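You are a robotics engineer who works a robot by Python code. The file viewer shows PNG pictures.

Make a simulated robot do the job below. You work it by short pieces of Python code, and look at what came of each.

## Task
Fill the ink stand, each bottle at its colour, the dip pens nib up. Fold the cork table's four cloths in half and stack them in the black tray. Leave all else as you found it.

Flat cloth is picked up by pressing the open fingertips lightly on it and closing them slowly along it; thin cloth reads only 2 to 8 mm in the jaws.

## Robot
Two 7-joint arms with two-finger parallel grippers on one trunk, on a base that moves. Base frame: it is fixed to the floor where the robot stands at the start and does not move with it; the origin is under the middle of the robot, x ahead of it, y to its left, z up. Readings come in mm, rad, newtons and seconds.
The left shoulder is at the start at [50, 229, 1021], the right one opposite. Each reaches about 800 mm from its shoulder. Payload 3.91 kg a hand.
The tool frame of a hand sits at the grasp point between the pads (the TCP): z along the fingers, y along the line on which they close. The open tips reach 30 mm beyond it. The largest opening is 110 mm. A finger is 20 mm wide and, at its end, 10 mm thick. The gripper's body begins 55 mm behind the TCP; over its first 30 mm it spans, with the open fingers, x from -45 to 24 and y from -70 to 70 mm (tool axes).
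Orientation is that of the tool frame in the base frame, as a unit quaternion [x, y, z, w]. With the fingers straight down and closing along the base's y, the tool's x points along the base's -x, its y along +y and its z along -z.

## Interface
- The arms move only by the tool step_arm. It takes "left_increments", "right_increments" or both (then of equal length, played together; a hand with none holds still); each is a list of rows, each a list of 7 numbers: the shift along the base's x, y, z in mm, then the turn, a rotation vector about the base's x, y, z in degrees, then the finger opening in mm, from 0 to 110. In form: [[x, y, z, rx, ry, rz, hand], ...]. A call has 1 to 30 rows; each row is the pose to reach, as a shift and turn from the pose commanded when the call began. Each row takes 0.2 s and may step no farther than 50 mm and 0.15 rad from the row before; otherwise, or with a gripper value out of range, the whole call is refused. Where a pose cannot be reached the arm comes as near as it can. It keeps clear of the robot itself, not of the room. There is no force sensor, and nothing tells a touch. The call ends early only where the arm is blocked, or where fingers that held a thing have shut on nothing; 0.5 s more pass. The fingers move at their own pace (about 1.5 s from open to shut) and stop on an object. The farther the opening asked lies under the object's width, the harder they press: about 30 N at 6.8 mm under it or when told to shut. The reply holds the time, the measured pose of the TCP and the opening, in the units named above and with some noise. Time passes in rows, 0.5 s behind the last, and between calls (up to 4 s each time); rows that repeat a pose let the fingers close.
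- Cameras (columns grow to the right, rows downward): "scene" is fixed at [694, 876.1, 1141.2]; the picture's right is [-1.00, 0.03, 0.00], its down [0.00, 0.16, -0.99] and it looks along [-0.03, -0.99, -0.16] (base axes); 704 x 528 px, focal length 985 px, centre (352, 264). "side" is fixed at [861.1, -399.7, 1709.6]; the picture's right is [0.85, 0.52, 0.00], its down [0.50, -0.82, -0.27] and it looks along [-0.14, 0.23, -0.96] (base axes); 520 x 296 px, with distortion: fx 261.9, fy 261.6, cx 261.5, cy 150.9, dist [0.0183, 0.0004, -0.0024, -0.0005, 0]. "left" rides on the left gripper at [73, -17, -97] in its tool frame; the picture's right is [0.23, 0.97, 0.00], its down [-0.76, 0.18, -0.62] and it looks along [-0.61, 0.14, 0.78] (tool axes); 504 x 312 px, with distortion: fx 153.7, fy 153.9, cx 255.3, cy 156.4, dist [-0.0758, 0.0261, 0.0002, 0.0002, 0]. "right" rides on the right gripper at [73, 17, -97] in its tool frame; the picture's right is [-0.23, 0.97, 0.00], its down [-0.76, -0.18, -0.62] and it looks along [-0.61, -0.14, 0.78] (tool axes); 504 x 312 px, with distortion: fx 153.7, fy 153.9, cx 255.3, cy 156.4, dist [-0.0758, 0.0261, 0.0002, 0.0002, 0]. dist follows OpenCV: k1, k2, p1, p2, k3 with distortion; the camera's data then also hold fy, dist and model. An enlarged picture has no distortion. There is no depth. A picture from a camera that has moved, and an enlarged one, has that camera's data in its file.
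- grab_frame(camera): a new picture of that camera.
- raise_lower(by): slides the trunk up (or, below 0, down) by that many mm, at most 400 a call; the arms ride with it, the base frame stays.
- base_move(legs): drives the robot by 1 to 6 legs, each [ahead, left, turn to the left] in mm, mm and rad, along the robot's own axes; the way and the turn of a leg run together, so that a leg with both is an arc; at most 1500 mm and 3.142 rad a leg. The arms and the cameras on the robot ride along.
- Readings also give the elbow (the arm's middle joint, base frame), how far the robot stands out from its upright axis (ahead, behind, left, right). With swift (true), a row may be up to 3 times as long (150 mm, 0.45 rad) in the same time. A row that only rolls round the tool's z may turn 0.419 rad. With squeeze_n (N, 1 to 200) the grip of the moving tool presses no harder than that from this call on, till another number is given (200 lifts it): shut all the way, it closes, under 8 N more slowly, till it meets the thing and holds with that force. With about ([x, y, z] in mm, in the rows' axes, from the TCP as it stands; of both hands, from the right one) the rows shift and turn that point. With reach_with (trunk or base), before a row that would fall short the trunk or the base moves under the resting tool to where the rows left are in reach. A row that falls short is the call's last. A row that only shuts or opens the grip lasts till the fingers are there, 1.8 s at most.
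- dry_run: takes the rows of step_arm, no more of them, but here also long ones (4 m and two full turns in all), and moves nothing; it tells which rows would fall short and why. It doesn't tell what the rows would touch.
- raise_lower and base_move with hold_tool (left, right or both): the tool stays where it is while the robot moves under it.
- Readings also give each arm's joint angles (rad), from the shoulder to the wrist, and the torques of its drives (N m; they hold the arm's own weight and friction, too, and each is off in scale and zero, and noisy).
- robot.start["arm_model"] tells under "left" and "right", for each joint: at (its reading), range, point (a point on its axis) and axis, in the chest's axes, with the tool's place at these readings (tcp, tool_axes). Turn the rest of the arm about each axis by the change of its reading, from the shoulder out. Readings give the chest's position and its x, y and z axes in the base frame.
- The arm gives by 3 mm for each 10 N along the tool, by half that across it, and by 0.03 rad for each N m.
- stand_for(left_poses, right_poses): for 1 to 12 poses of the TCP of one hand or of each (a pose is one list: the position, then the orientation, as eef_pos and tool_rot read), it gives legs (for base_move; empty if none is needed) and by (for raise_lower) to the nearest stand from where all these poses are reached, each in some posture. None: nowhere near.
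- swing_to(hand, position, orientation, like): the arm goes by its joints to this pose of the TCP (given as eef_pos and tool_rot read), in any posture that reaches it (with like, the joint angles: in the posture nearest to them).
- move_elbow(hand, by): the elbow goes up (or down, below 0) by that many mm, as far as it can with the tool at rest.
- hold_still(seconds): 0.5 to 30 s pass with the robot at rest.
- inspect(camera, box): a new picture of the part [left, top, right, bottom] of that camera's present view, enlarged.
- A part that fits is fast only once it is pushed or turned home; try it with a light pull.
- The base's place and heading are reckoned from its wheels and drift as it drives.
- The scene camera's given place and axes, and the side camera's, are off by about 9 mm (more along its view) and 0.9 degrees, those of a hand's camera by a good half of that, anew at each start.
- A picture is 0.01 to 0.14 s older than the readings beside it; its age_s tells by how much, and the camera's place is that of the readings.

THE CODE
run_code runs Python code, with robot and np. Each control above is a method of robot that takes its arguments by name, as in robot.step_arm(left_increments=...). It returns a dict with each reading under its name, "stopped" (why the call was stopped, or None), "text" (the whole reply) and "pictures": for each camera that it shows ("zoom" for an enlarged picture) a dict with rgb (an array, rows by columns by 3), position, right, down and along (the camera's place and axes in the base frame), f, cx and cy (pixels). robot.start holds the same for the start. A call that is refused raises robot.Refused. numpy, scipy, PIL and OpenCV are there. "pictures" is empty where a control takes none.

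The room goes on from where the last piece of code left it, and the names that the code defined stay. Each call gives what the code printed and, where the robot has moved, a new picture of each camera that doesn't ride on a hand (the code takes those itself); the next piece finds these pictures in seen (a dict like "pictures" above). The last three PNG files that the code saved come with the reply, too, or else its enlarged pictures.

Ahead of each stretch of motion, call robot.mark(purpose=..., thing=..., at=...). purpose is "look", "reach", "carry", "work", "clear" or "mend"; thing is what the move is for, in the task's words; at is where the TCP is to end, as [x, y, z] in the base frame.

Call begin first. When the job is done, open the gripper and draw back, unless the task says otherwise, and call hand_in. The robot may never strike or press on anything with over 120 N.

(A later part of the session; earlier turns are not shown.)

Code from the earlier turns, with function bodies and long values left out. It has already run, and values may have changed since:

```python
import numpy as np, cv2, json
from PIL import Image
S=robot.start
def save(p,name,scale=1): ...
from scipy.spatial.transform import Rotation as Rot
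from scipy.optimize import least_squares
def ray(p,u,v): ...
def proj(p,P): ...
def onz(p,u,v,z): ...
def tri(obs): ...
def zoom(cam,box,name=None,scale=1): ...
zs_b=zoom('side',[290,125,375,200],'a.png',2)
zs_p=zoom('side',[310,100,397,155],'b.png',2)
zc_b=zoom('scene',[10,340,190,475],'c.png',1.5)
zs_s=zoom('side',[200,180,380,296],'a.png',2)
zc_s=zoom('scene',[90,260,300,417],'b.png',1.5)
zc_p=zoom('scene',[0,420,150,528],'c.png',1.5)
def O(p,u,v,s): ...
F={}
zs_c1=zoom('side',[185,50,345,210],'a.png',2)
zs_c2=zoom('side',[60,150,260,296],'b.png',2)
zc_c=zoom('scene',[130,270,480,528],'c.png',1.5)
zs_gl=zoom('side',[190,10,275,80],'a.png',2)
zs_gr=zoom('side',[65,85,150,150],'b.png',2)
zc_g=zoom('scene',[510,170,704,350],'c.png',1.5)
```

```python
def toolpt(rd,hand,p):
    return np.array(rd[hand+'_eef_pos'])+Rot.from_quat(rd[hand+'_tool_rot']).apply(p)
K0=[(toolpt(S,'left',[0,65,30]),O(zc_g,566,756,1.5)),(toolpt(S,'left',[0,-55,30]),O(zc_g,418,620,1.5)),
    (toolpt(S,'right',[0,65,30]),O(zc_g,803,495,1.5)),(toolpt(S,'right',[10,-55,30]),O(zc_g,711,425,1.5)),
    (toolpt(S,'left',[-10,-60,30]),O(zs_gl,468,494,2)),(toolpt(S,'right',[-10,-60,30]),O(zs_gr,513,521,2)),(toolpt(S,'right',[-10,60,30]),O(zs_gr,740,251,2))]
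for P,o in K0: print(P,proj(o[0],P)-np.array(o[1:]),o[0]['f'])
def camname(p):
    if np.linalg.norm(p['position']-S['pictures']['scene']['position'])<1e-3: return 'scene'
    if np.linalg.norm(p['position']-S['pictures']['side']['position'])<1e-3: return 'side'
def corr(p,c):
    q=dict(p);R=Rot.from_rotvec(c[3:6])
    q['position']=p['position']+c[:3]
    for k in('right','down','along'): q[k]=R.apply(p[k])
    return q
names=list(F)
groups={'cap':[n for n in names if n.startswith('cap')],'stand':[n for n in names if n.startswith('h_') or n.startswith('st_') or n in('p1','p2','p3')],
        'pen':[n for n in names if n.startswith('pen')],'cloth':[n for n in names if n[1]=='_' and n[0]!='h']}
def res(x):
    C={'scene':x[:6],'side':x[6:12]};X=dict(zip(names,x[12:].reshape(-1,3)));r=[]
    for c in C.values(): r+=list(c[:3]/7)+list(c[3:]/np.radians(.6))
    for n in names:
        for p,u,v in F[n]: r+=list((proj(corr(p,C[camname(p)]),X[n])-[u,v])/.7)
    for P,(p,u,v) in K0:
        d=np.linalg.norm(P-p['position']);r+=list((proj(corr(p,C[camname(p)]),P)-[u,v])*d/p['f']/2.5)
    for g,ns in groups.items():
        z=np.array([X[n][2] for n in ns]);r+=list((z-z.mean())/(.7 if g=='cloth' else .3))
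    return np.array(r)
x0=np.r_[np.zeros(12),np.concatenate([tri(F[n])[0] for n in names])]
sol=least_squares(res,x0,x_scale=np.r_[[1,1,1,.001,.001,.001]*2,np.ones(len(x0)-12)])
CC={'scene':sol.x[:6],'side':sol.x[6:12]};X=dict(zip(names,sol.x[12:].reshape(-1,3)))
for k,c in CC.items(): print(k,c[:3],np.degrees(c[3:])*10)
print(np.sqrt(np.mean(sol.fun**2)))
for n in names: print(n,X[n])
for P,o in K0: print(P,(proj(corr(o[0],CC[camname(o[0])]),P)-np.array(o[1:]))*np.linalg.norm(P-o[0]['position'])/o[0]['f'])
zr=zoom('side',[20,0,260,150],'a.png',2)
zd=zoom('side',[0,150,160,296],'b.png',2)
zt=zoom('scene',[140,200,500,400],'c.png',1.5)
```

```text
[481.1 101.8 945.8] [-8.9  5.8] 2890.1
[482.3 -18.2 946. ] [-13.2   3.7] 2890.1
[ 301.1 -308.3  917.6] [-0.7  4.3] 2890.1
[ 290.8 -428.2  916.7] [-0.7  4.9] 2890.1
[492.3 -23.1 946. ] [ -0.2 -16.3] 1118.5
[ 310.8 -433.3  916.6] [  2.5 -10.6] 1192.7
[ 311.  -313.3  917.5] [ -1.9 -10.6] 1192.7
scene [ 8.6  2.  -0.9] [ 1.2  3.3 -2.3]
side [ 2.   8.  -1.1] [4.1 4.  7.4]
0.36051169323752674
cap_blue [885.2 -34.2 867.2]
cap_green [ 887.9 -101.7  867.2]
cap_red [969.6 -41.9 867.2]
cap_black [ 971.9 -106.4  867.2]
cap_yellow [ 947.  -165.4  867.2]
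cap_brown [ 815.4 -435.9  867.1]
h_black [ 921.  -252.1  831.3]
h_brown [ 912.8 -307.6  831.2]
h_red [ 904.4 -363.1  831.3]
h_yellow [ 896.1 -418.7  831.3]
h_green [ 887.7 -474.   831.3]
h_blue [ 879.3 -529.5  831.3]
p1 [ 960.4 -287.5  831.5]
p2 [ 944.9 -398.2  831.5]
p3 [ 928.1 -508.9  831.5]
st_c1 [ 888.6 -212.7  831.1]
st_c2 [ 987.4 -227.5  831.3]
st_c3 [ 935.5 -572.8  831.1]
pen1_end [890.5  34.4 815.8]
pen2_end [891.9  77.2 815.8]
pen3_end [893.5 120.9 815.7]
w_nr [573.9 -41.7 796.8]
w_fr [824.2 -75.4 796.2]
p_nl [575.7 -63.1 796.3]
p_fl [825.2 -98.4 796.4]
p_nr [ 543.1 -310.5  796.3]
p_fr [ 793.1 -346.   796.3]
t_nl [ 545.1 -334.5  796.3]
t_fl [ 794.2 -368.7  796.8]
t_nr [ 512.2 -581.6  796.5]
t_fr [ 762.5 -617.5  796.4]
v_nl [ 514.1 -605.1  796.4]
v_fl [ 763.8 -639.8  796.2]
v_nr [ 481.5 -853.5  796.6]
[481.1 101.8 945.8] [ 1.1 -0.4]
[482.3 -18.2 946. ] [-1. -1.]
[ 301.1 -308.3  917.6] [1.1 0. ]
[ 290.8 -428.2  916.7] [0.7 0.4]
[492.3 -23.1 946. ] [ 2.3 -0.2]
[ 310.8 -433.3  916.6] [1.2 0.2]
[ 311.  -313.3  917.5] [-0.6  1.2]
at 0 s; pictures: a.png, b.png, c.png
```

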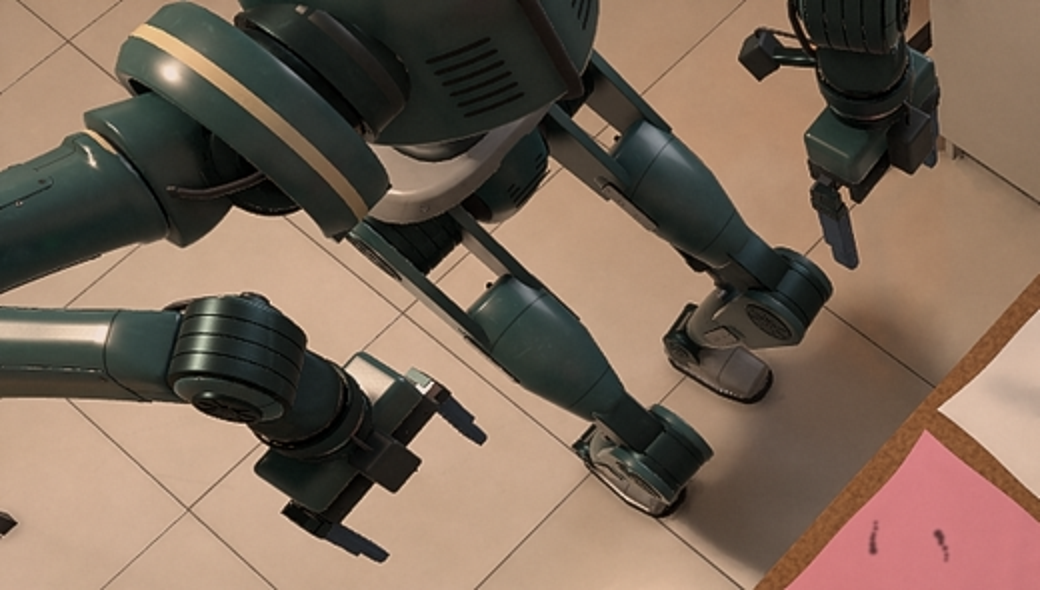

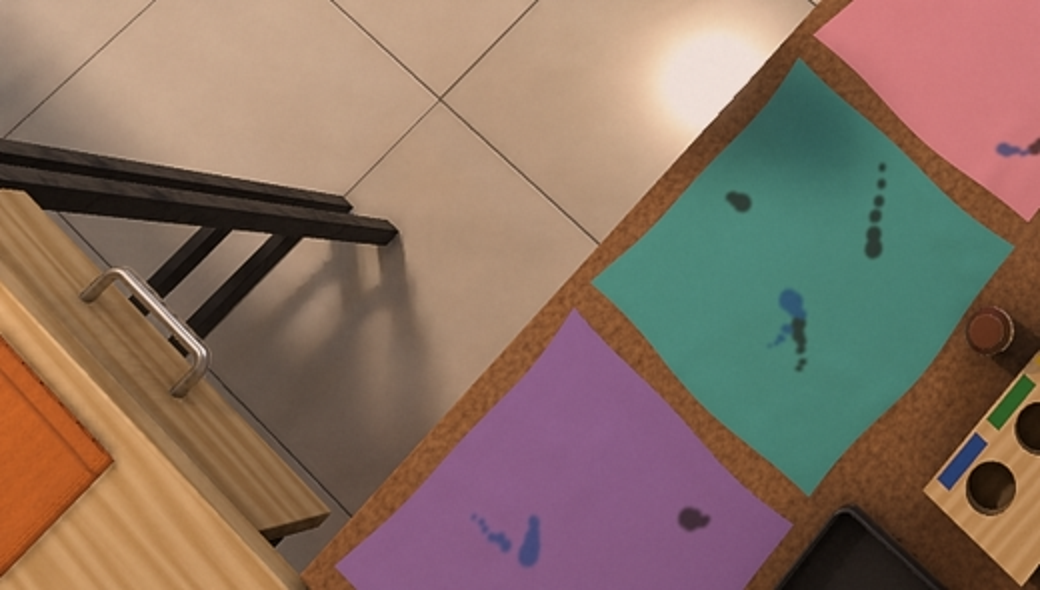

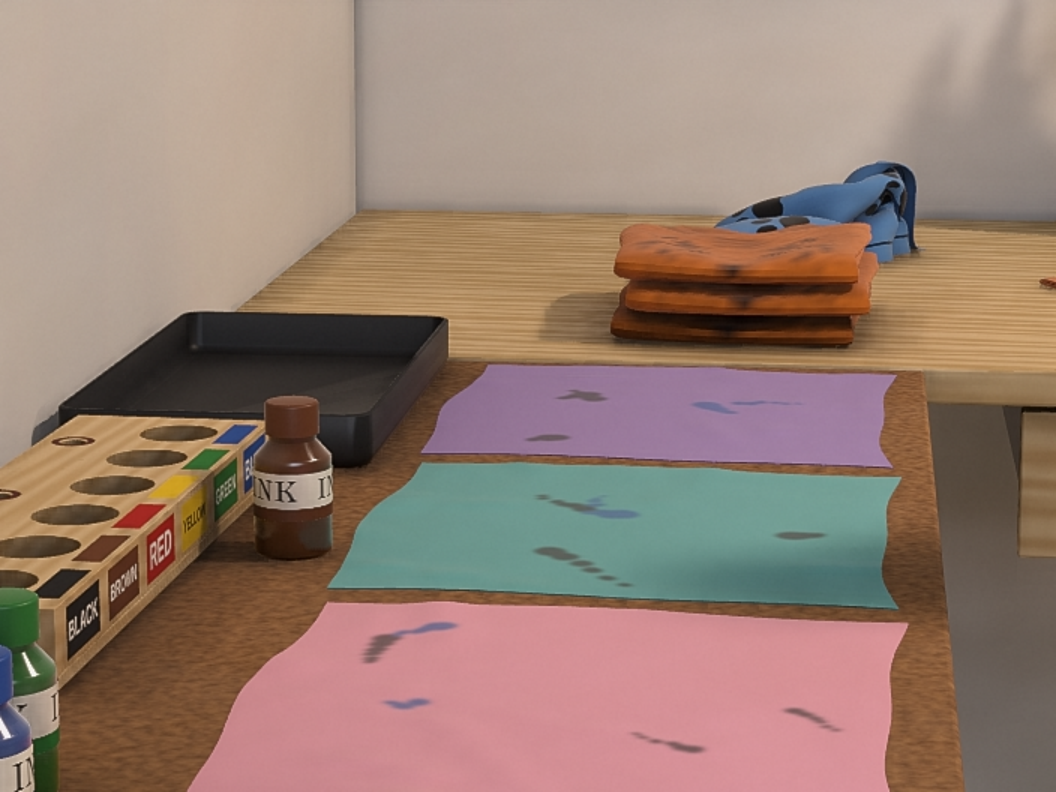

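```python
def C_(o):
    return (corr(o[0],CC[camname(o[0])]),o[1],o[2])
def Z(p,u,v,s,z): return onz(*C_(O(p,u,v,s)),z)
ZT=795.0
e1=Z(zs_c1,596,25,2,ZT);e2=Z(zs_c2,163,578,2,ZT);e3=Z(zs_c1,963,272,2,ZT);e4=Z(zs_s,378,589,2,ZT)
print(e1,e2,e3,e4)
print(np.degrees(np.arctan2((e1-e2)[0],(e1-e2)[1])),np.degrees(np.arctan2((e3-e4)[0],(e3-e4)[1])))
TH=-np.radians(8.0)
RT=Rot.from_rotvec([0,0,TH])
def T(P): return RT.inv().apply(P)
def B(P): return RT.apply(P)
print('table',T(e1),T(e2),T(e3),T(e4))
for n in names: print(n,T(X[n]))
print('white far-left',T(Z(zs_c1,602,42,2,796)),T(Z(zs_c1,791,177,2,796)),'violet fr',T(Z(zt,488,364,1.5,796)))
print('nib tips',[T(Z(zs_p,u,v,2,816)) for u,v in[(682,546),(742,446),(804,345)]])
print('barrel ends',[T(Z(zs_p,u,v,2,816)) for u,v in[(611,501),(671,404),(733,301)]])
print('lugs',[T(Z(zs_p,u,v,2,814)) for u,v in[(333,370),(519,484),(396,268),(582,380),(458,170),(645,277)]])
print('rest plate',[T(Z(zs_p,u,v,2,800)) for u,v in[(268,393),(526,546),(454,102),(705,244)]])
# tray
tc=tri([C_(O(zs_s,97,484,2)),C_(O(zc_s,880,236,1.5))]);print('tray corner',T(tc[0]),tc[1])
for z in(825,828,831):
  print('tray',z,[T(Z(zc_s,u,v,1.5,z)) for u,v in[(352,222),(890,232),(1020,68),(570,59)]])
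print('tray bottom',T(Z(zc_s,860,326,1.5,ZT)))
print('cabinet foot',T(Z(zs_gl,682,263,2,0)))
print('desk edge',T(Z(zd,300,585,2,795)),T(Z(zd,0,280,2,795)),'drawer',T(Z(zd,330,514,2,690)),'desk legs',T(Z(zd,398,232,2,0)),T(Z(zd,352,207,2,0)))
zp=zoom('side',[270,205,330,260],'a.png',2)
zp2=zoom('scene',[110,300,227,388],'b.png',1.5)
zp3=zoom('side',[150,230,237,296],'c.png',2)
```

```text
[588.1 221.7 795. ] [ 465.4 -874.6  795. ] [1051.9  169.6  795. ] [ 971.3 -563.7  795. ]
6.383357545707678 6.271165111996338
table [551.5 301.4 795. ] [ 582.6 -801.3  795. ] [1018.   314.3  795. ] [1040.3 -423.   795. ]
cap_blue [881.3  89.4 867.2]
cap_green [893.4  22.8 867.2]
cap_red [965.9  93.5 867.2]
cap_black [977.2  29.9 867.2]
cap_yellow [960.8 -32.  867.2]
cap_brown [ 868.1 -318.2  867.1]
h_black [ 947.1 -121.4  831.3]
h_brown [ 946.7 -177.6  831.2]
h_red [ 946.1 -233.7  831.3]
h_yellow [ 945.6 -289.9  831.3]
h_green [ 945.  -345.8  831.3]
h_blue [ 944.4 -402.   831.3]
p1 [ 991.1 -151.   831.5]
p2 [ 991.1 -262.8  831.5]
p3 [ 989.9 -374.8  831.5]
st_c1 [909.5 -86.9 831.1]
st_c2 [1009.5  -87.8  831.3]
st_c3 [1006.1 -437.   831.1]
pen1_end [877.1 158.  815.8]
pen2_end [872.4 200.5 815.8]
pen3_end [868.  244.1 815.7]
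w_nr [574.1  38.6 796.8]
w_fr [826.7  40.  796.2]
p_nl [578.9  17.6 796.3]
p_fl [830.9  17.4 796.4]
p_nr [ 581.  -231.9  796.3]
p_fr [ 833.6 -232.3  796.3]
t_nl [ 586.4 -255.4  796.3]
t_fl [ 837.8 -254.5  796.8]
t_nr [ 588.2 -504.6  796.5]
t_fr [ 841.  -505.3  796.4]
v_nl [ 593.3 -527.7  796.4]
v_fl [ 845.4 -527.3  796.2]
v_nr [ 595.6 -778.2  796.6]
white far-left [570.5 288.1 796. ] [823.  288.2 796. ] violet fr [ 848.9 -779.5  796. ]
nib tips [array([1027.2,  175.7,  816. ]), array([1023. ,  217.8,  816. ]), array([1019. ,  261.5,  816. ])]
barrel ends [array([1000.5,  173.5,  816. ]), array([996.6, 214.9, 816. ]), array([991.9, 259.3, 816. ])]
lugs [array([903. , 152.4, 814. ]), array([974. , 159.6, 814. ]), array([897.7, 196.4, 814. ]), array([969.1, 203.7, 814. ]), array([892.9, 239.9, 814. ]), array([964.4, 248.5, 814. ])]
rest plate [array([890.8, 137.8, 800. ]), array([989.3, 149.7, 800. ]), array([876.6, 268.3, 800. ]), array([974.2, 280.3, 800. ])]
tray corner [ 867.9 -485.1  824.6] [1.4204117321306666, 1.4204117321307703]
tray 825 [array([1030.7, -482.2,  825. ]), array([ 864.4, -490.4,  825. ]), array([ 873.3, -777.4,  825. ]), array([1038.8, -772.5,  825. ])]
tray 828 [array([1026.3, -468.4,  828. ]), array([ 861.6, -476.5,  828. ]), array([ 870.5, -760.8,  828. ]), array([1034.3, -755.9,  828. ])]
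tray 831 [array([1022. , -454.6,  831. ]), array([ 858.9, -462.6,  831. ]), array([ 867.6, -744.2,  831. ]), array([1029.9, -739.4,  831. ])]
tray bottom [ 874.3 -491.6  795. ]
cabinet foot [-46.3 734.    0. ]
desk edge [ 584.5 -804.8  795. ] [ 210.4 -822.9  795. ] drawer [ 522.5 -814.2  690. ] desk legs [  18.8 -856.5    0. ] [ -67.5 -878.7    0. ]
at 0 s; pictures: a.png, b.png, c.png
```

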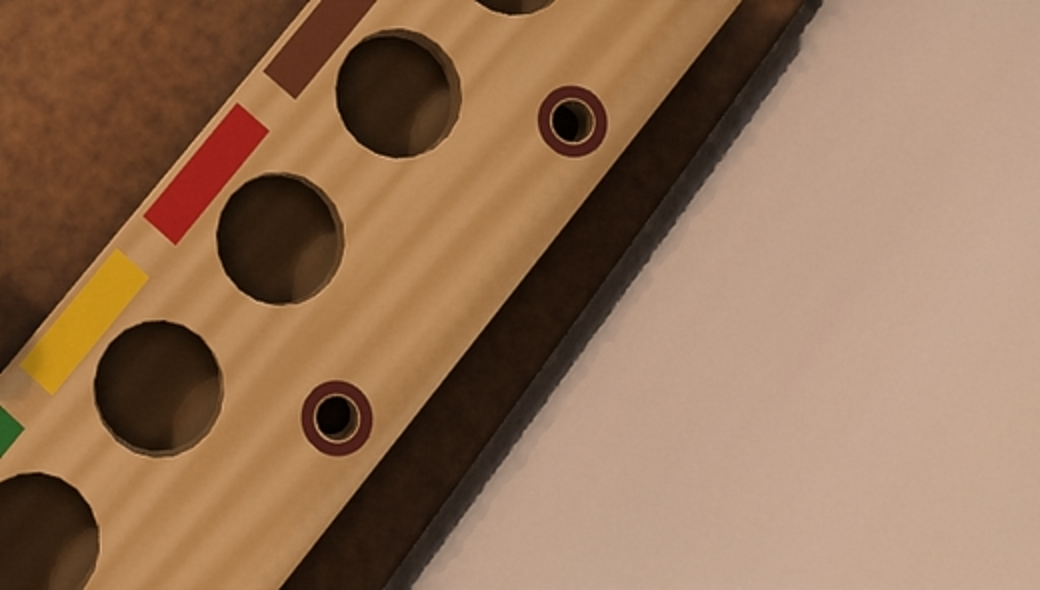

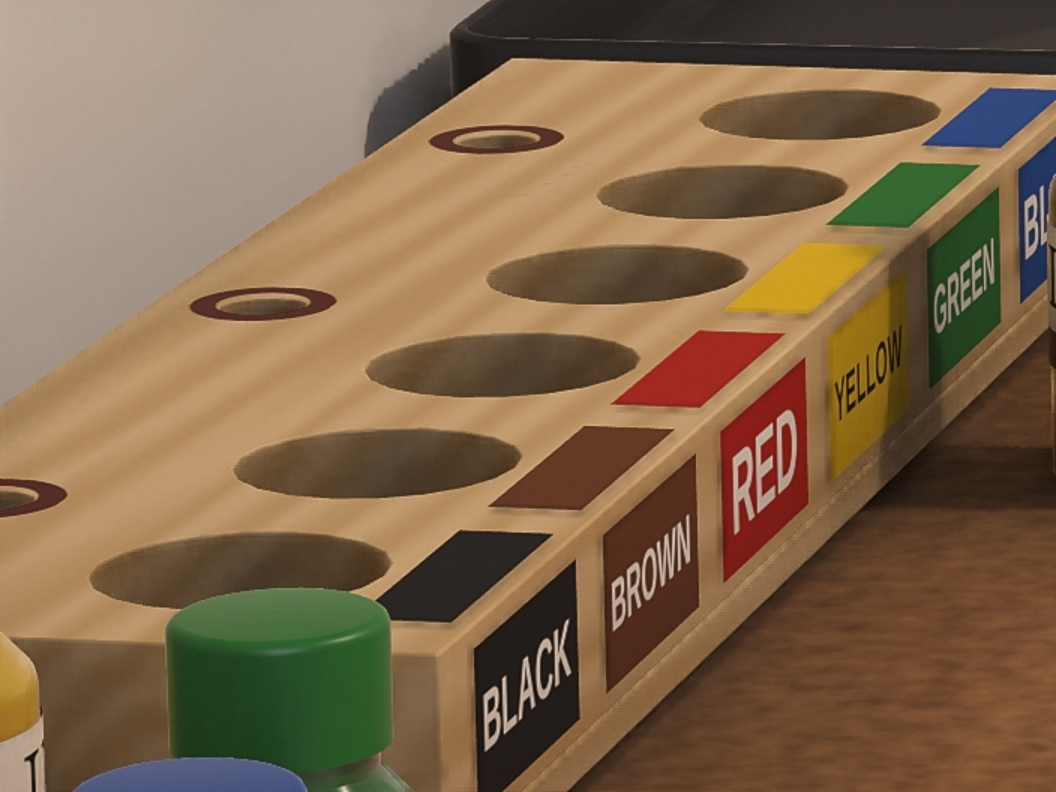

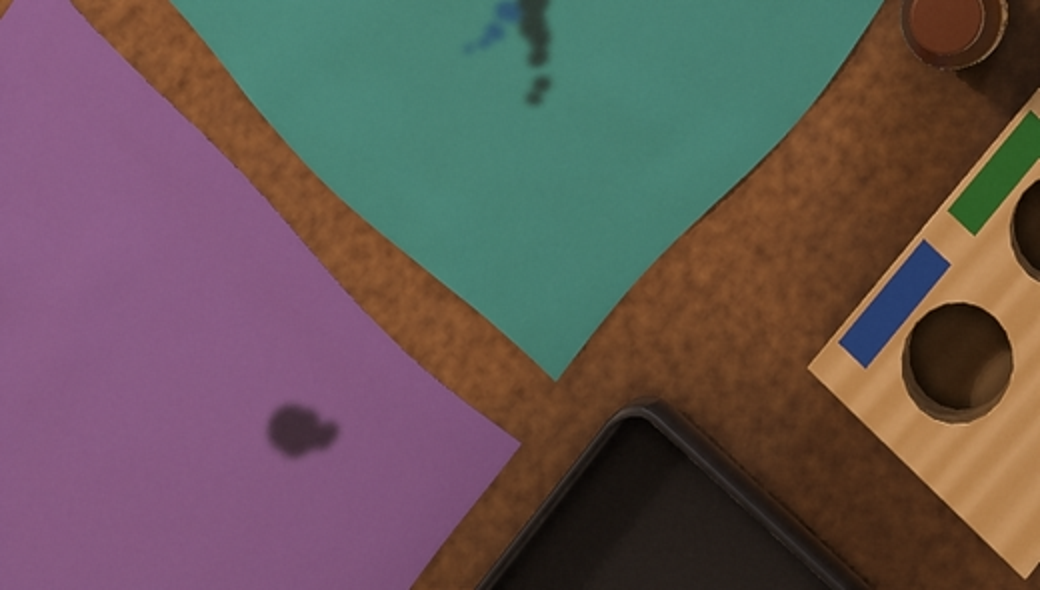

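```python
TH=-np.radians(6.35);RT=Rot.from_rotvec([0,0,TH])
print('table',T(e1),T(e2),T(e3),T(e4))
for n in names: print(n,T(X[n]))
def wid(p,u1,u2,v,s,P):
    q=corr(p,CC[camname(p)]);d=np.linalg.norm(P-q['position'])
    a=ray(q,u1/s,v/s)[1];b=ray(q,u2/s,v/s)[1]
    return d*np.arccos(a@b)
print('cap',wid(zc_b,630,788,330,1.5,X['cap_blue']),'body',wid(zc_b,604,831,580,1.5,X['cap_blue']-[0,0,40]))
print('hole',wid(zp2,365,640,365,1.5,X['h_red']),'socket',wid(zp2,218,312,304,1.5,X['p2']),'ring',wid(zp2,190,337,304,1.5,X['p2']))
def hgt(p,u,v,s,P):
    o,d=ray(*C_(O(p,u,v,s)));t=((P-o)[:2]@d[:2])/(d[:2]@d[:2]);return (o+t*d)[2]
Pb=X['cap_blue'];dv=(Pb-S['pictures']['scene']['position'])[:2];dv=np.r_[dv/np.linalg.norm(dv),0]
print('cap top',hgt(zc_b,708,297,1.5,Pb-12.5*dv),'cap bottom',hgt(zc_b,712,391,1.5,Pb-12.5*dv),'shoulder',hgt(zc_b,715,473,1.5,Pb-18*dv),'base',hgt(zc_b,722,733,1.5,Pb-17*dv))
print('pen dia',(hgt(zc_p,400,435,1.5,X['pen2_end']+[35,0,0])-hgt(zc_p,400,521,1.5,X['pen2_end']+[35,0,0]))*np.cos(np.radians(22)))
print('lug top',hgt(zc_p,465,512,1.5,X['pen2_end']+[25,9,0]),'rail top',hgt(zc_p,465,557,1.5,X['pen2_end']+[25,13,0]))
print('nib tips',[T(Z(zs_p,u,v,2,816)) for u,v in[(682,546),(742,446),(804,345)]])
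print('barrel ends',[T(Z(zs_p,u,v,2,816)) for u,v in[(611,501),(671,404),(733,301)]])
print('lugs',[T(Z(zs_p,u,v,2,814)) for u,v in[(333,370),(519,484),(396,268),(582,380),(458,170),(645,277)]])
print('tray',[T(Z(zc_s,u,v,1.5,825)) for u,v in[(352,222),(890,232),(1020,68),(570,59)]])
print('desk edge',T(Z(zd,300,585,2,795)),T(Z(zd,0,280,2,795)))
print('wall corner on desk',T(Z(zt,356,210,1.5,795)),T(Z(zt,238,310,1.5,795)))
print('cabinet floor line',T(Z(zs_gl,705,250,2,80)),T(Z(zs_gl,945,410,2,80)),T(Z(zs_c1,795,160,2,80)))
```

```text
table [560.  285.4 795. ] [ 559.3 -817.8  795. ] [1026.6  284.9  795. ] [1027.7 -452.8  795. ]
cap_blue [883.5  63.9 867.2]
cap_green [893.7  -2.9 867.2]
cap_red [968.2  65.6 867.2]
cap_black [977.7   1.8 867.2]
cap_yellow [959.5 -59.6 867.2]
cap_brown [ 858.6 -343.1  867.1]
h_black [ 943.3 -148.7  831.3]
h_brown [ 941.2 -204.8  831.2]
h_red [ 939.  -260.8  831.3]
h_yellow [ 936.9 -317.   831.3]
h_green [ 934.7 -372.9  831.3]
h_blue [ 932.4 -429.   831.3]
p1 [ 986.3 -179.5  831.5]
p2 [ 983.2 -291.3  831.5]
p3 [ 978.7 -403.1  831.5]
st_c1 [ 906.7 -113.1  831.1]
st_c2 [1006.5 -116.8  831.3]
st_c3 [ 993.1 -465.8  831.1]
pen1_end [881.2 132.7 815.8]
pen2_end [877.8 175.3 815.8]
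pen3_end [874.7 219.  815.7]
w_nr [574.9  22.  796.8]
w_fr [827.5  16.2 796.2]
p_nl [579.2   0.9 796.3]
p_fl [831.1  -6.6 796.4]
p_nr [ 574.1 -248.6  796.3]
p_fr [ 826.5 -256.2  796.3]
t_nl [ 578.8 -272.2  796.3]
t_fl [ 830.1 -278.5  796.8]
t_nr [ 573.4 -521.3  796.5]
t_fr [ 826.1 -529.3  796.4]
v_nl [ 577.9 -544.6  796.4]
v_fl [ 829.9 -551.4  796.2]
v_nr [ 573.  -795.   796.6]
cap 25.028099603718147 body 36.207577872789436
hole 38.660072203698014 socket 13.493928885659487 ring 21.10051804951071
cap top 867.7469999687905 cap bottom 852.0695622399451 shoulder 840.135565805004 base 796.025002142529
pen dia 10.078210000311643
lug top 815.7254753428999 rail top 811.6369152977638
nib tips [array([1031.8,  146. ,  816. ]), array([1028.8,  188.2,  816. ]), array([1026.1,  232. ,  816. ])]
barrel ends [array([1005.1,  144.6,  816. ]), array([1002.4,  186.1,  816. ]), array([999. , 230.7, 816. ])]
lugs [array([907. , 126.3, 814. ]), array([978.1, 131.5, 814. ]), array([903. , 170.4, 814. ]), array([974.6, 175.7, 814. ]), array([899.5, 214.1, 814. ]), array([971.1, 220.6, 814. ])]
tray [array([1016.4, -511.7,  825. ]), array([ 849.9, -515.1,  825. ]), array([ 850.6, -802.2,  825. ]), array([1016.1, -802.1,  825. ])]
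desk edge [ 561.1 -821.3  795. ] [ 186.6 -828.6  795. ]
wall corner on desk [ 1027.1 -1482.4   795. ] [1022.4 -982.6  795. ]
cabinet floor line [ 25.4 709.6  80. ] [285.6 711.2  80. ] [762.  736.4  80. ]
at 0 s; pictures: none, as the robot has not moved
```

```python
zb=zoom('side',[90,0,200,62],'a.png',2)
def ony(p,u,v,s,y):
    o,d=ray(*C_(O(p,u,v,s)));return o+d*(y-o[1])/d[1]
for nm,(u,v) in dict(chest=(585,85),chest2=(600,10),belt=(520,145),hip=(545,165),kneeR=(712,450),kneeL=(832,290),toeR=(688,500),toeL=(772,385)).items():
    print(nm,[ony(zr,u,v,2,y) for y in(-120,-60,0,60,120)])
AM=S['arm_model']
def fk(h,q):
    m=AM[h];R=np.eye(3);t=np.zeros(3);pts=[]
    for i in range(7):
        p=np.array(m['point'][i]);a=np.array(m['axis'][i]);a=a/np.linalg.norm(a)
        pts.append(R@p+t)
        Ri=Rot.from_rotvec(a*(q[i]-m['at'][i])).as_matrix()
        t=R@(p-Ri@p)+t;R=R@Ri
    return R@np.array(m['tcp'])+t,R@Rot.from_matrix(np.array(m['tool_axes']).T).as_matrix(),np.array(pts)
p,R,pts=fk('left',AM['left']['at'])
print(np.linalg.norm(pts[3]-pts[1]),np.linalg.norm(pts[5]-pts[3]),np.linalg.norm(p-pts[5]))
for e in(0.04,.3,.5,.8):
    q=np.array(AM['left']['at']);q[3]=e;p,R,pts=fk('left',q);print(e,np.linalg.norm(pts[5]-pts[1]))
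for h in('left','right'):
    p,R,pts=fk(h,[0,0,0,0,0,0,0]);print(h,p,R,pts)
```

```text
chest [array([ 390.2, -120. , 1180.8]), array([ 285.8,  -60. , 1064.3]), array([181.4,   0. , 947.8]), array([ 77. ,  60. , 831.3]), array([-27.4, 120. , 714.8])]
chest2 [array([ 440.6, -120. , 1263.6]), array([ 347.3,  -60. , 1165.4]), array([ 254. ,    0. , 1067.1]), array([160.7,  60. , 968.9]), array([ 67.4, 120. , 870.7])]
belt [array([ 260.9, -120. , 1044.3]), array([128. , -60. , 897.6]), array([ -5.,   0., 751.]), array([-138. ,   60. ,  604.3]), array([-270.9,  120. ,  457.7])]
hip [array([ 280.2, -120. , 1034.5]), array([151.5, -60. , 885.7]), array([ 22.8,   0. , 736.9]), array([-105.9,   60. ,  588.1]), array([-234.6,  120. ,  439.3])]
kneeR [array([ 258. , -120. ,  477.5]), array([124.4, -60. , 205.6]), array([ -9.2,   0. , -66.2]), array([-142.8,   60. , -338. ]), array([-276.4,  120. , -609.8])]
kneeL [array([ 560.8, -120. , 1097.1]), array([494.1, -60. , 962.1]), array([427.3,   0. , 827.1]), array([360.6,  60. , 692.1]), array([293.8, 120. , 557.1])]
toeR [array([  62.3, -120. ,   36.3]), array([-114.5,  -60. , -332.9]), array([-291.4,    0. , -702.1]), array([ -468.2,    60. , -1071.3]), array([ -645. ,   120. , -1440.5])]
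toeL [array([ 447.4, -120. ,  847. ]), array([355.7, -60. , 656.8]), array([263.9,   0. , 466.6]), array([172.1,  60. , 276.4]), array([ 80.3, 120. ,  86.2])]
310.62248791740757 300.70415693834366 190.00107894430496
0.04 610.689961284846
0.3 609.1536963181707
0.5 600.9707536728304
0.8 577.4827304144884
left [  49.8  229.  -800. ] [[-1.  0. -0.]
 [ 0.  1.  0.]
 [ 0.  0. -1.]] [[  50.   164.6    0. ]
 [  50.   229.     0. ]
 [  50.   229.   -93. ]
 [  70.   229.1 -310. ]
 [  49.9  229.1 -406. ]
 [  49.9  229.1 -610. ]
 [  49.9  229.1 -665. ]]
right [  50. -229. -800.] [[-1. -0. -0.]
 [-0.  1.  0.]
 [ 0.  0. -1.]] [[  50.  -164.6    0. ]
 [  50.  -229.     0. ]
 [  50.  -229.   -93. ]
 [  70.  -228.9 -310. ]
 [  50.  -229.  -406. ]
 [  50.  -228.9 -610. ]
 [  50.  -229.  -665. ]]
at 0 s; pictures: a.png
```

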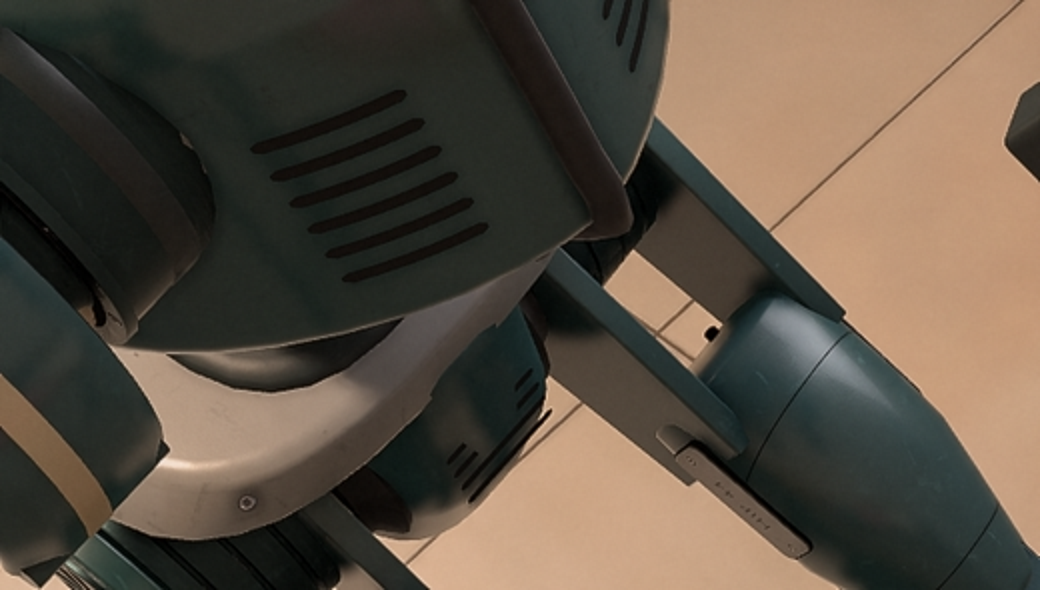

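```python
from scipy.interpolate import PchipInterpolator
from scipy.spatial.transform import RotationSpline, Slerp
RD=dict(S)
DOWN=Rot.from_quat([0,1,0,0])
def ori(pitch=0,yaw=0,spin=0,roll=0):
    # table frame: pitch>0 = fingers lean toward the wall; spin about the fingers first
    return Rot.from_euler('z',yaw,degrees=True)*Rot.from_euler('y',-pitch,degrees=True)*Rot.from_euler('x',roll,degrees=True)*Rot.from_euler('z',spin,degrees=True)*DOWN
def tcp_for(P,R,tp): return np.array(P,float)-R.apply(tp)
def emul(P,R,base):
    Rb=Rot.from_euler('z',base[2],degrees=True)
    return Rb.inv().apply(np.array(P)-[base[0],base[1],0]),Rb.inv()*R
def rows_abs(hand,poses,rd=None):
    rd=rd or RD
    p0=np.array(rd[hand+'_eef_pos']);R0=Rot.from_quat(rd[hand+'_tool_rot'])
    return [list(map(float,np.r_[P-p0,np.degrees((R*R0.inv()).as_rotvec()),w])) for P,R,w in poses]
base=(335,-170,-15)
seq=[]
Rb=ori(35,-10)
seq+=[(tcp_for([883.5,64,860],Rb,[0,0,23.6]),Rb),(tcp_for([883.5,64,960],Rb,[0,0,23.6]),Rb),(tcp_for([932,-429,920],Rb,[0,0,23.6]),Rb),(tcp_for([932,-429,865],Rb,[0,0,23.6]),Rb)]
Rp=ori(-4,5);Ri=ori(86,0)
seq+=[(tcp_for([900,0,980],Rb,[0,0,23.6]),Rb),(tcp_for([953,226,880],Rp,[0,0,24]),Rp),(tcp_for([953,226,816],Rp,[0,0,24]),Rp),(tcp_for([930,226,900],Rp,[0,0,24]),Rp),(tcp_for([900,-100,1000],ori(50),[0,0,24]),ori(50)),(tcp_for([979,-403,980],Ri,[0,0,24]),Ri),(tcp_for([979,-403,895],Ri,[0,0,24]),Ri)]
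r=robot.dry_run(left_increments=rows_abs('left',[(*emul(P,R,base),40) for P,R in seq]))
print({k:v for k,v in r.items() if k!='pictures'})
```

```text
{'stopped': None, 'text': 'every row is in reach', 'every row is in reach': ''}
at 0 s; pictures: scene, side
```

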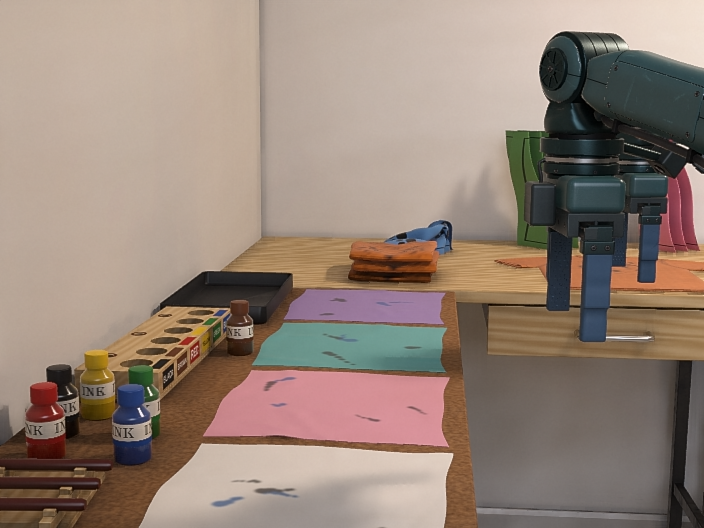

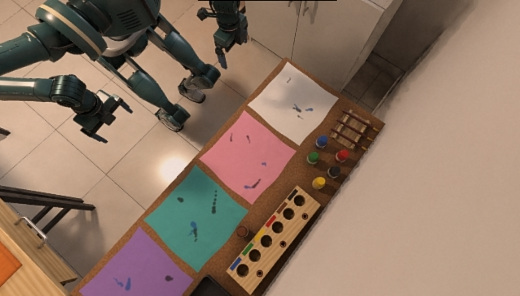

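```python
def upd(r):
    for k,v in r.items():
        if k!='pictures': RD[k]=v
    if r.get('stopped'): print('STOPPED',r['stopped'])
    return r
def leg_to(u,v,hd):
    x,y,h=RD['robot x, y, heading'];G=B([u,v,0]);th=TH+np.radians(hd)-h
    d=Rot.from_rotvec([0,0,-h]).apply(G-[x,y,0])[:2]
    V=np.eye(2) if abs(th)<1e-6 else np.array([[np.sin(th),-(1-np.cos(th))],[1-np.cos(th),np.sin(th)]])/th
    a=np.linalg.solve(V,d);return [float(a[0]),float(a[1]),float(th)]
def state():
    x,y,h=RD['robot x, y, heading'];print('t',RD['t'],'base',T([x,y,0])[:2],round(np.degrees(h-TH),1),'chest z',RD['chest position'][2])
    for hd in('left','right'):
        R=RT.inv()*Rot.from_quat(RD[hd+'_tool_rot'])
        print(hd,'tcp',T(RD[hd+'_eef_pos']),'yaw,-pitch,roll',(R*DOWN.inv()).as_euler('ZYX',degrees=True),'w',RD[hd+'_width'],'elbow',T(RD[hd+'_elbow']),'q',np.round(RD[hd+'_joint angles'],2).tolist())
lg=leg_to(335,-170,-15);print(lg)
robot.mark(purpose='reach',thing='ink bottles',at=[float(a) for a in B([810,-259,976])])
r=upd(robot.base_move(legs=[lg]));print(r['text']);state()
```

```text
[346.13184724866574, -142.35851132982964, -0.3746277953007893]
t: 2.5
left_eef_pos: [775.6, -352.6, 976.1]
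left_tool_rot: [0.187, 0.982, -0.001, -0.001]
left_width: 110.0
left_joint angles: [1.81, 0.279, -1.449, 1.388, -1.37, 1.792, -1.984]
left_joint torques: [19.64, -0.18, 8.32, -0.24, -0.09, -0.02, 0.07]
left_elbow: [744.9, -62.0, 1095.8]
right_eef_pos: [453.8, -665.1, 947.6]
right_tool_rot: [0.192, 0.981, 0.004, -0.003]
right_width: 110.0
right_joint angles: [0.278, 1.967, -0.063, 2.194, -1.117, 1.532, -2.594]
right_joint torques: [4.86, 9.31, 4.85, -2.58, -0.09, -0.06, -0.1]
right_elbow: [155.9, -698.0, 1141.0]
trunk travel left (down, up): [-241.0, 262.0]
robot x, y, heading: [316.7, -203.3, -0.388]
stands out: [520.0, 300.0, 360.0, 590.0]
chest position: [315.0, -205.7, 1021.3]
chest axes: [[0.9267, -0.3759, 0.0004], [0.3759, 0.9267, -0.0002], [-0.0003, 0.0004, 1.0]]
t 2.5 base [ 337.2 -167. ] -15.9 chest z 1021.3
left tcp [ 809.8 -264.7  976.1] yaw,-pitch,roll [-15.2   0.1  -0.1] w 110.0 elbow [ 747.2   20.8 1095.8] q [1.81, 0.28, -1.45, 1.39, -1.37, 1.79, -1.98]
right tcp [ 524.6 -610.8  947.6] yaw,-pitch,roll [-15.8   0.4   0.4] w 110.0 elbow [ 232.1 -676.5 1141. ] q [0.28, 1.97, -0.06, 2.19, -1.12, 1.53, -2.59]
at 3 s; pictures: scene, side
```

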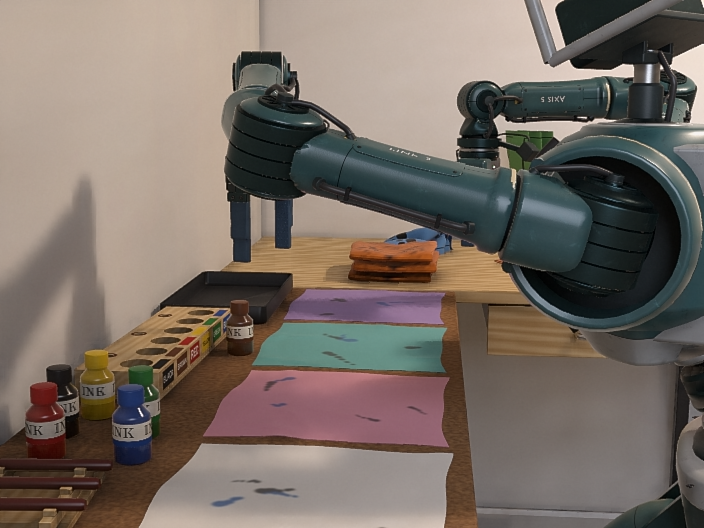

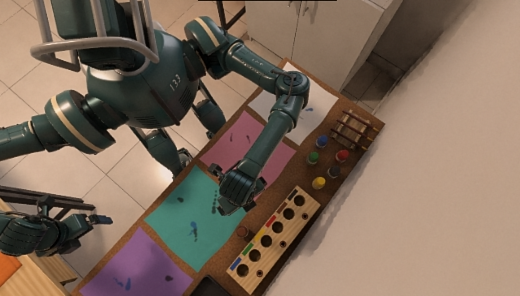

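```python
OFF={'left':np.zeros(3),'right':np.zeros(3)}   # true(table) = T(told)+OFF
YAW={'left':0.,'right':0.}
def cur(h):
    return T(RD[h+'_eef_pos'])+OFF[h],Rot.from_euler('z',YAW[h],degrees=True)*RT.inv()*Rot.from_quat(RD[h+'_tool_rot'])
def tcam(p):
    q=corr(p,CC[camname(p)])
    for k in('position','right','down','along'): q[k]=T(q[k])
    return q
def look(cam,P,half):
    p=tcam(S['pictures'][cam]);c=proj(p,P);H,W=p['rgb'].shape[:2]
    d=np.linalg.norm(np.array(P)-p['position']);hy=max(half*p['f']/d,H/12);hx=hy*W/H
    c[0]=np.clip(c[0],hx,W-hx);c[1]=np.clip(c[1],hy,H-hy)
    return tcam(zoom(cam,[int(round(a)) for a in(c[0]-hx,c[1]-hy,c[0]+hx,c[1]+hy)]))
def draw(p,lines,name,s=2,col=(0,255,0)):
    im=cv2.resize(np.ascontiguousarray(p['rgb']),None,fx=s,fy=s,interpolation=cv2.INTER_CUBIC)
    for L in lines:
        uv=(np.atleast_2d(proj(p,L))+.5)*s-.5
        cv2.polylines(im,[np.round(uv*16).astype(np.int32)],False,col,1,cv2.LINE_AA,4)
    if name: Image.fromarray(im).save(name)
    return im
def fingers(h):
    P,R=cur(h);w=RD[h+'_width']/2;L=[]
    for s in(1,-1):
        L.append(P+R.apply([[-10,s*w,30],[10,s*w,30],[10,s*(w+10),30],[-10,s*(w+10),30],[-10,s*w,30],[-10,s*w,0]]))
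        L.append(P+R.apply([[10,s*w,30],[10,s*w,0]]))
    return L
def circ(P,r,n=48):
    a=np.linspace(0,2*np.pi,n);return np.array(P)+np.stack([r*np.cos(a),r*np.sin(a),0*a],1)
XT={n:T(X[n]) for n in names}
pa=look('scene',cur('left')[0],40);draw(pa,fingers('left'),'a.png',1.5)
pb=look('side',cur('left')[0],60);draw(pb,fingers('left'),'b.png',2)
pc=look('side',cur('right')[0],70);draw(pc,fingers('right'),'c.png',2)
```

```text
at 3 s; pictures: a.png, b.png, c.png
```

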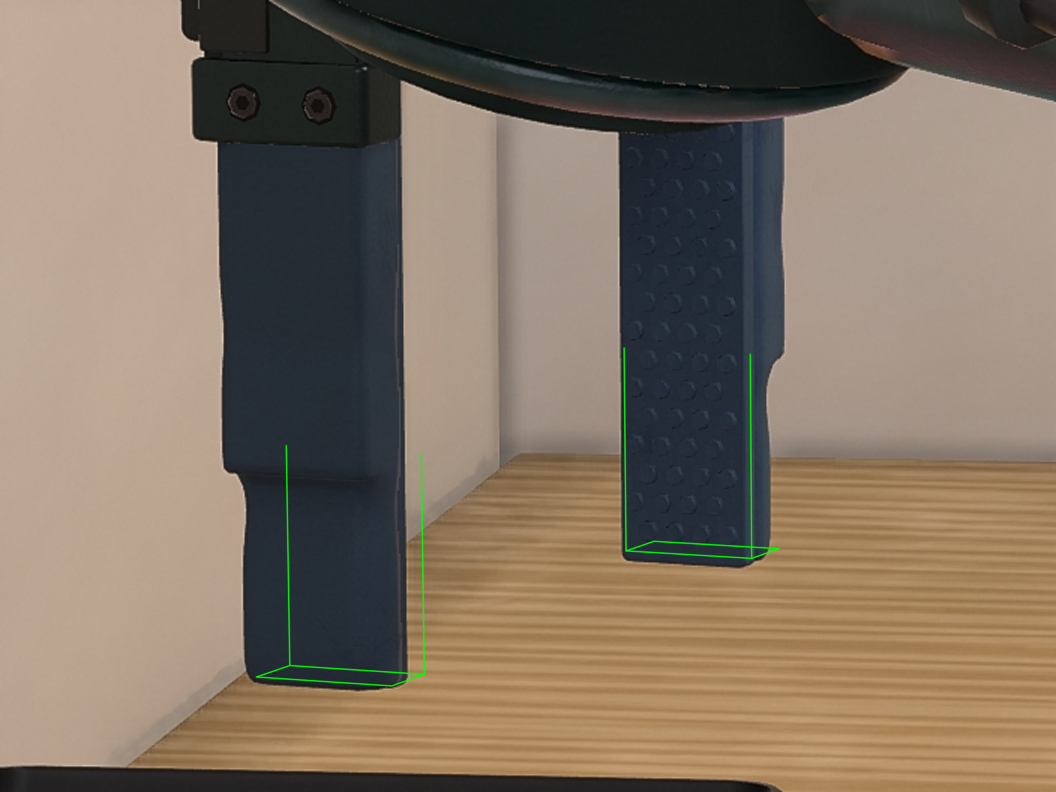

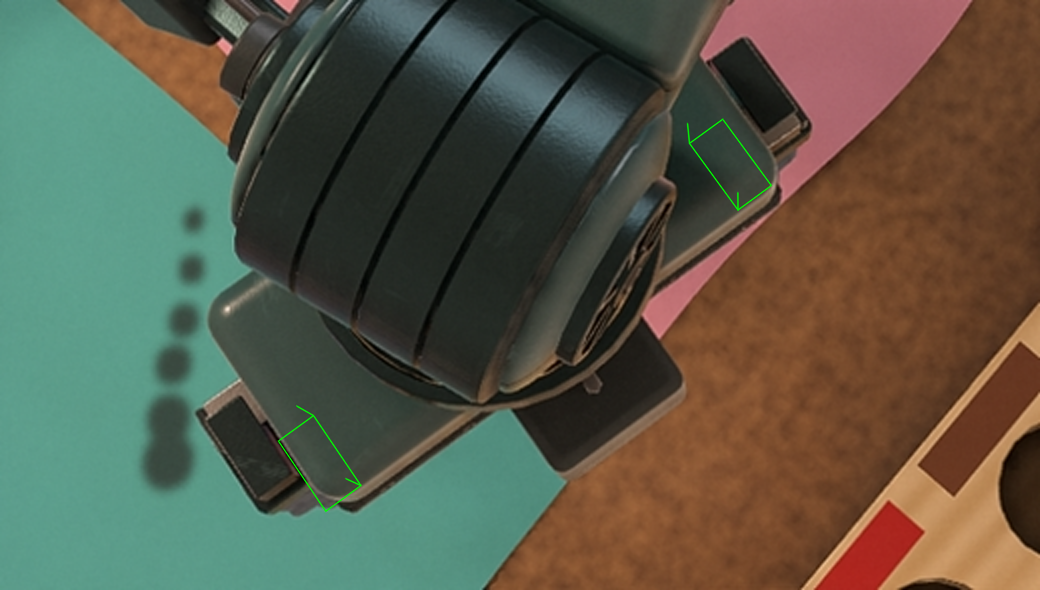

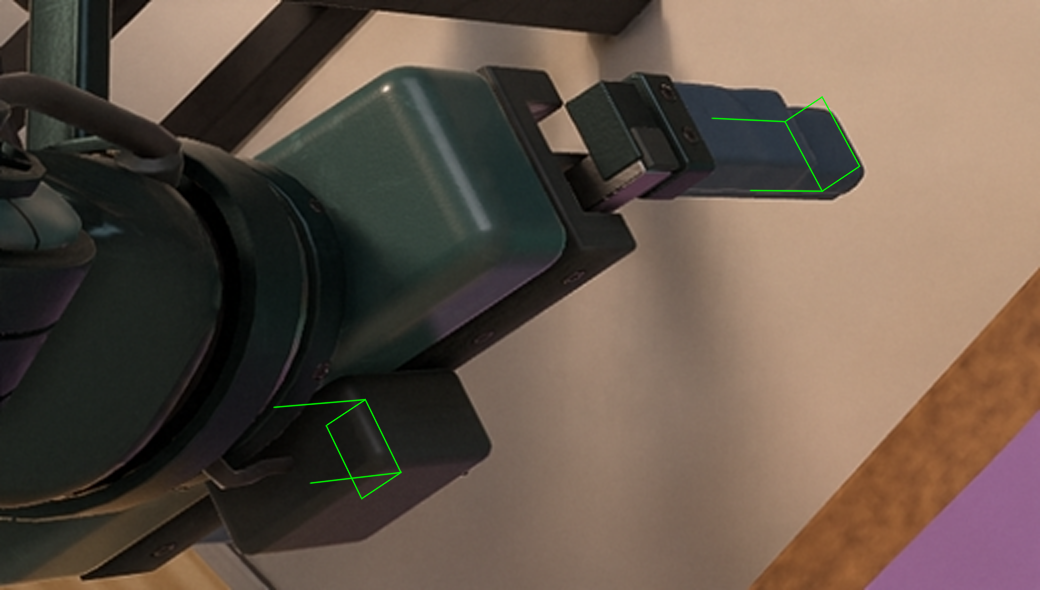

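```python
OFF['left']=np.array([1.2,-1.,-1.]);OFF['right']=np.array([1.2,-1.,-1.])
CW={'left':110.,'right':110.}
def mk(purpose,thing,P): robot.mark(purpose=purpose,thing=thing,at=[float(a) for a in B(P)])
def sample(tracks,ease=True):
    # tracks: {hand:[(P,R,w[,step mm]),...]} with equal counts; returns the poses of each row
    n=len(next(iter(tracks.values())));E=np.zeros(n+1);full={}
    for h,wp in tracks.items():
        P,R=cur(h);full[h]=[(P,R,CW[h])]+list(wp)
    for i in range(n):
        e=.3
        for h,w in full.items():
            st=w[i+1][3] if len(w[i+1])>3 else 38
            e=max(e,np.linalg.norm(np.array(w[i+1][0])-w[i][0])/st,(w[i+1][1]*w[i][1].inv()).magnitude()/.11)
        E[i+1]=E[i]+e
    fs={}
    for h,w in full.items():
        R0=w[0][1];fs[h]=(PchipInterpolator(E,np.array([np.r_[a[0],(a[1]*R0.inv()).as_rotvec(),a[2]] for a in w])),R0)
    N=int(np.ceil(E[-1]))+(1 if ease else 0)
    while True:
        d=np.ones(N)
        if ease and N>=3: d[0]=d[-1]=.4
        if ease and N>=6: d[1]=d[-2]=.8;d[0]=d[-1]=.33
        s=np.cumsum(d)/d.sum()*E[-1];out={};ok=True
        for h,(f,R0) in fs.items():
            a=f(np.r_[0,s]);Rs=Rot.from_rotvec(a[:,3:6])*R0
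            if np.linalg.norm(np.diff(a[:,:3],axis=0),axis=1).max()>48 or (Rs[1:]*Rs[:-1].inv()).magnitude().max()>.143: ok=False
            out[h]=[(a[i,:3],Rs[i],float(np.clip(a[i,6],0,110))) for i in range(1,N+1)]
        if ok: return out
        N+=1
def torows(h,poses,ref=None):
    P0,R0=ref or cur(h);Y=RT*Rot.from_euler('z',-YAW[h],degrees=True)
    return [[float(x) for x in np.r_[Y.apply(P-P0),np.degrees(Y.apply((R*R0.inv()).as_rotvec())),w]] for P,R,w in poses]
def play(out,dry=False,**kw):
    N=len(next(iter(out.values())));ref={h:cur(h) for h in out}
    if dry:
        k=max(1,int(np.ceil(N/29)));idx=sorted(set(list(range(k-1,N,k))+[N-1]))
        r=robot.dry_run(**{h+'_increments':torows(h,[o[i] for i in idx]) for h,o in out.items()});print(N,'rows:',r['text']);return r
    for a in range(0,N,30):
        r=upd(robot.step_arm(**{h+'_increments':torows(h,o[a:a+30],ref[h]) for h,o in out.items()},**kw))
        for h,o in out.items():
            last=o[a:a+30][-1];CW[h]=last[2];ref[h]=last[:2]
        if r['stopped']: print(r['text']);break
    for h,o in out.items():
        P,R=cur(h);print(h,N,'rows; at',P,'err',P-o[-1][0],round(np.degrees((R*o[-1][1].inv()).magnitude()),2),'w',RD[h+'_width'],'elbow',T(RD[h+'_elbow']))
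    return r
def go(h,wps,dry=False,**kw): return play(sample({h:wps}),dry,**kw)
def grip(h,w,**kw):
    r=upd(robot.step_arm(**{h+'_increments':[[0,0,0,0,0,0,float(w)]]},**kw));CW[h]=w;print(h,'width',RD[h+'_width']);return r
GP=np.array([.5,0,23.5])
def capT(c,R): return tcp_for(c,R,GP)
Rb=ori(45,-12)
cb=XT['cap_brown']*[1,1,0]+[0,0,860]
wps=[(capT(cb+[-25,8,60],Rb),Rb,50),(capT(cb+[-6,0,24],Rb),Rb,45,20)]
go('left',wps,dry=True)
mk('reach','brown ink bottle',wps[-1][0]);go('left',wps)
pa=look('scene',cb+[0,0,10],45);draw(pa,fingers('left')+[circ(XT['cap_brown'],12.5)],'a.png',1.5)
pb=look('side',cb,50);draw(pb,fingers('left')+[circ(XT['cap_brown'],12.5)],'b.png',2)
```

```text
13 rows: every row is in reach
left 13 rows; at [ 837.5 -340.1  901.3] err [ 0.9 -0.4  0.3] 0.21 w 45.5 elbow [ 746.5  -16.5 1081.9]
at 6 s; pictures: scene, side, a.png, b.png
```

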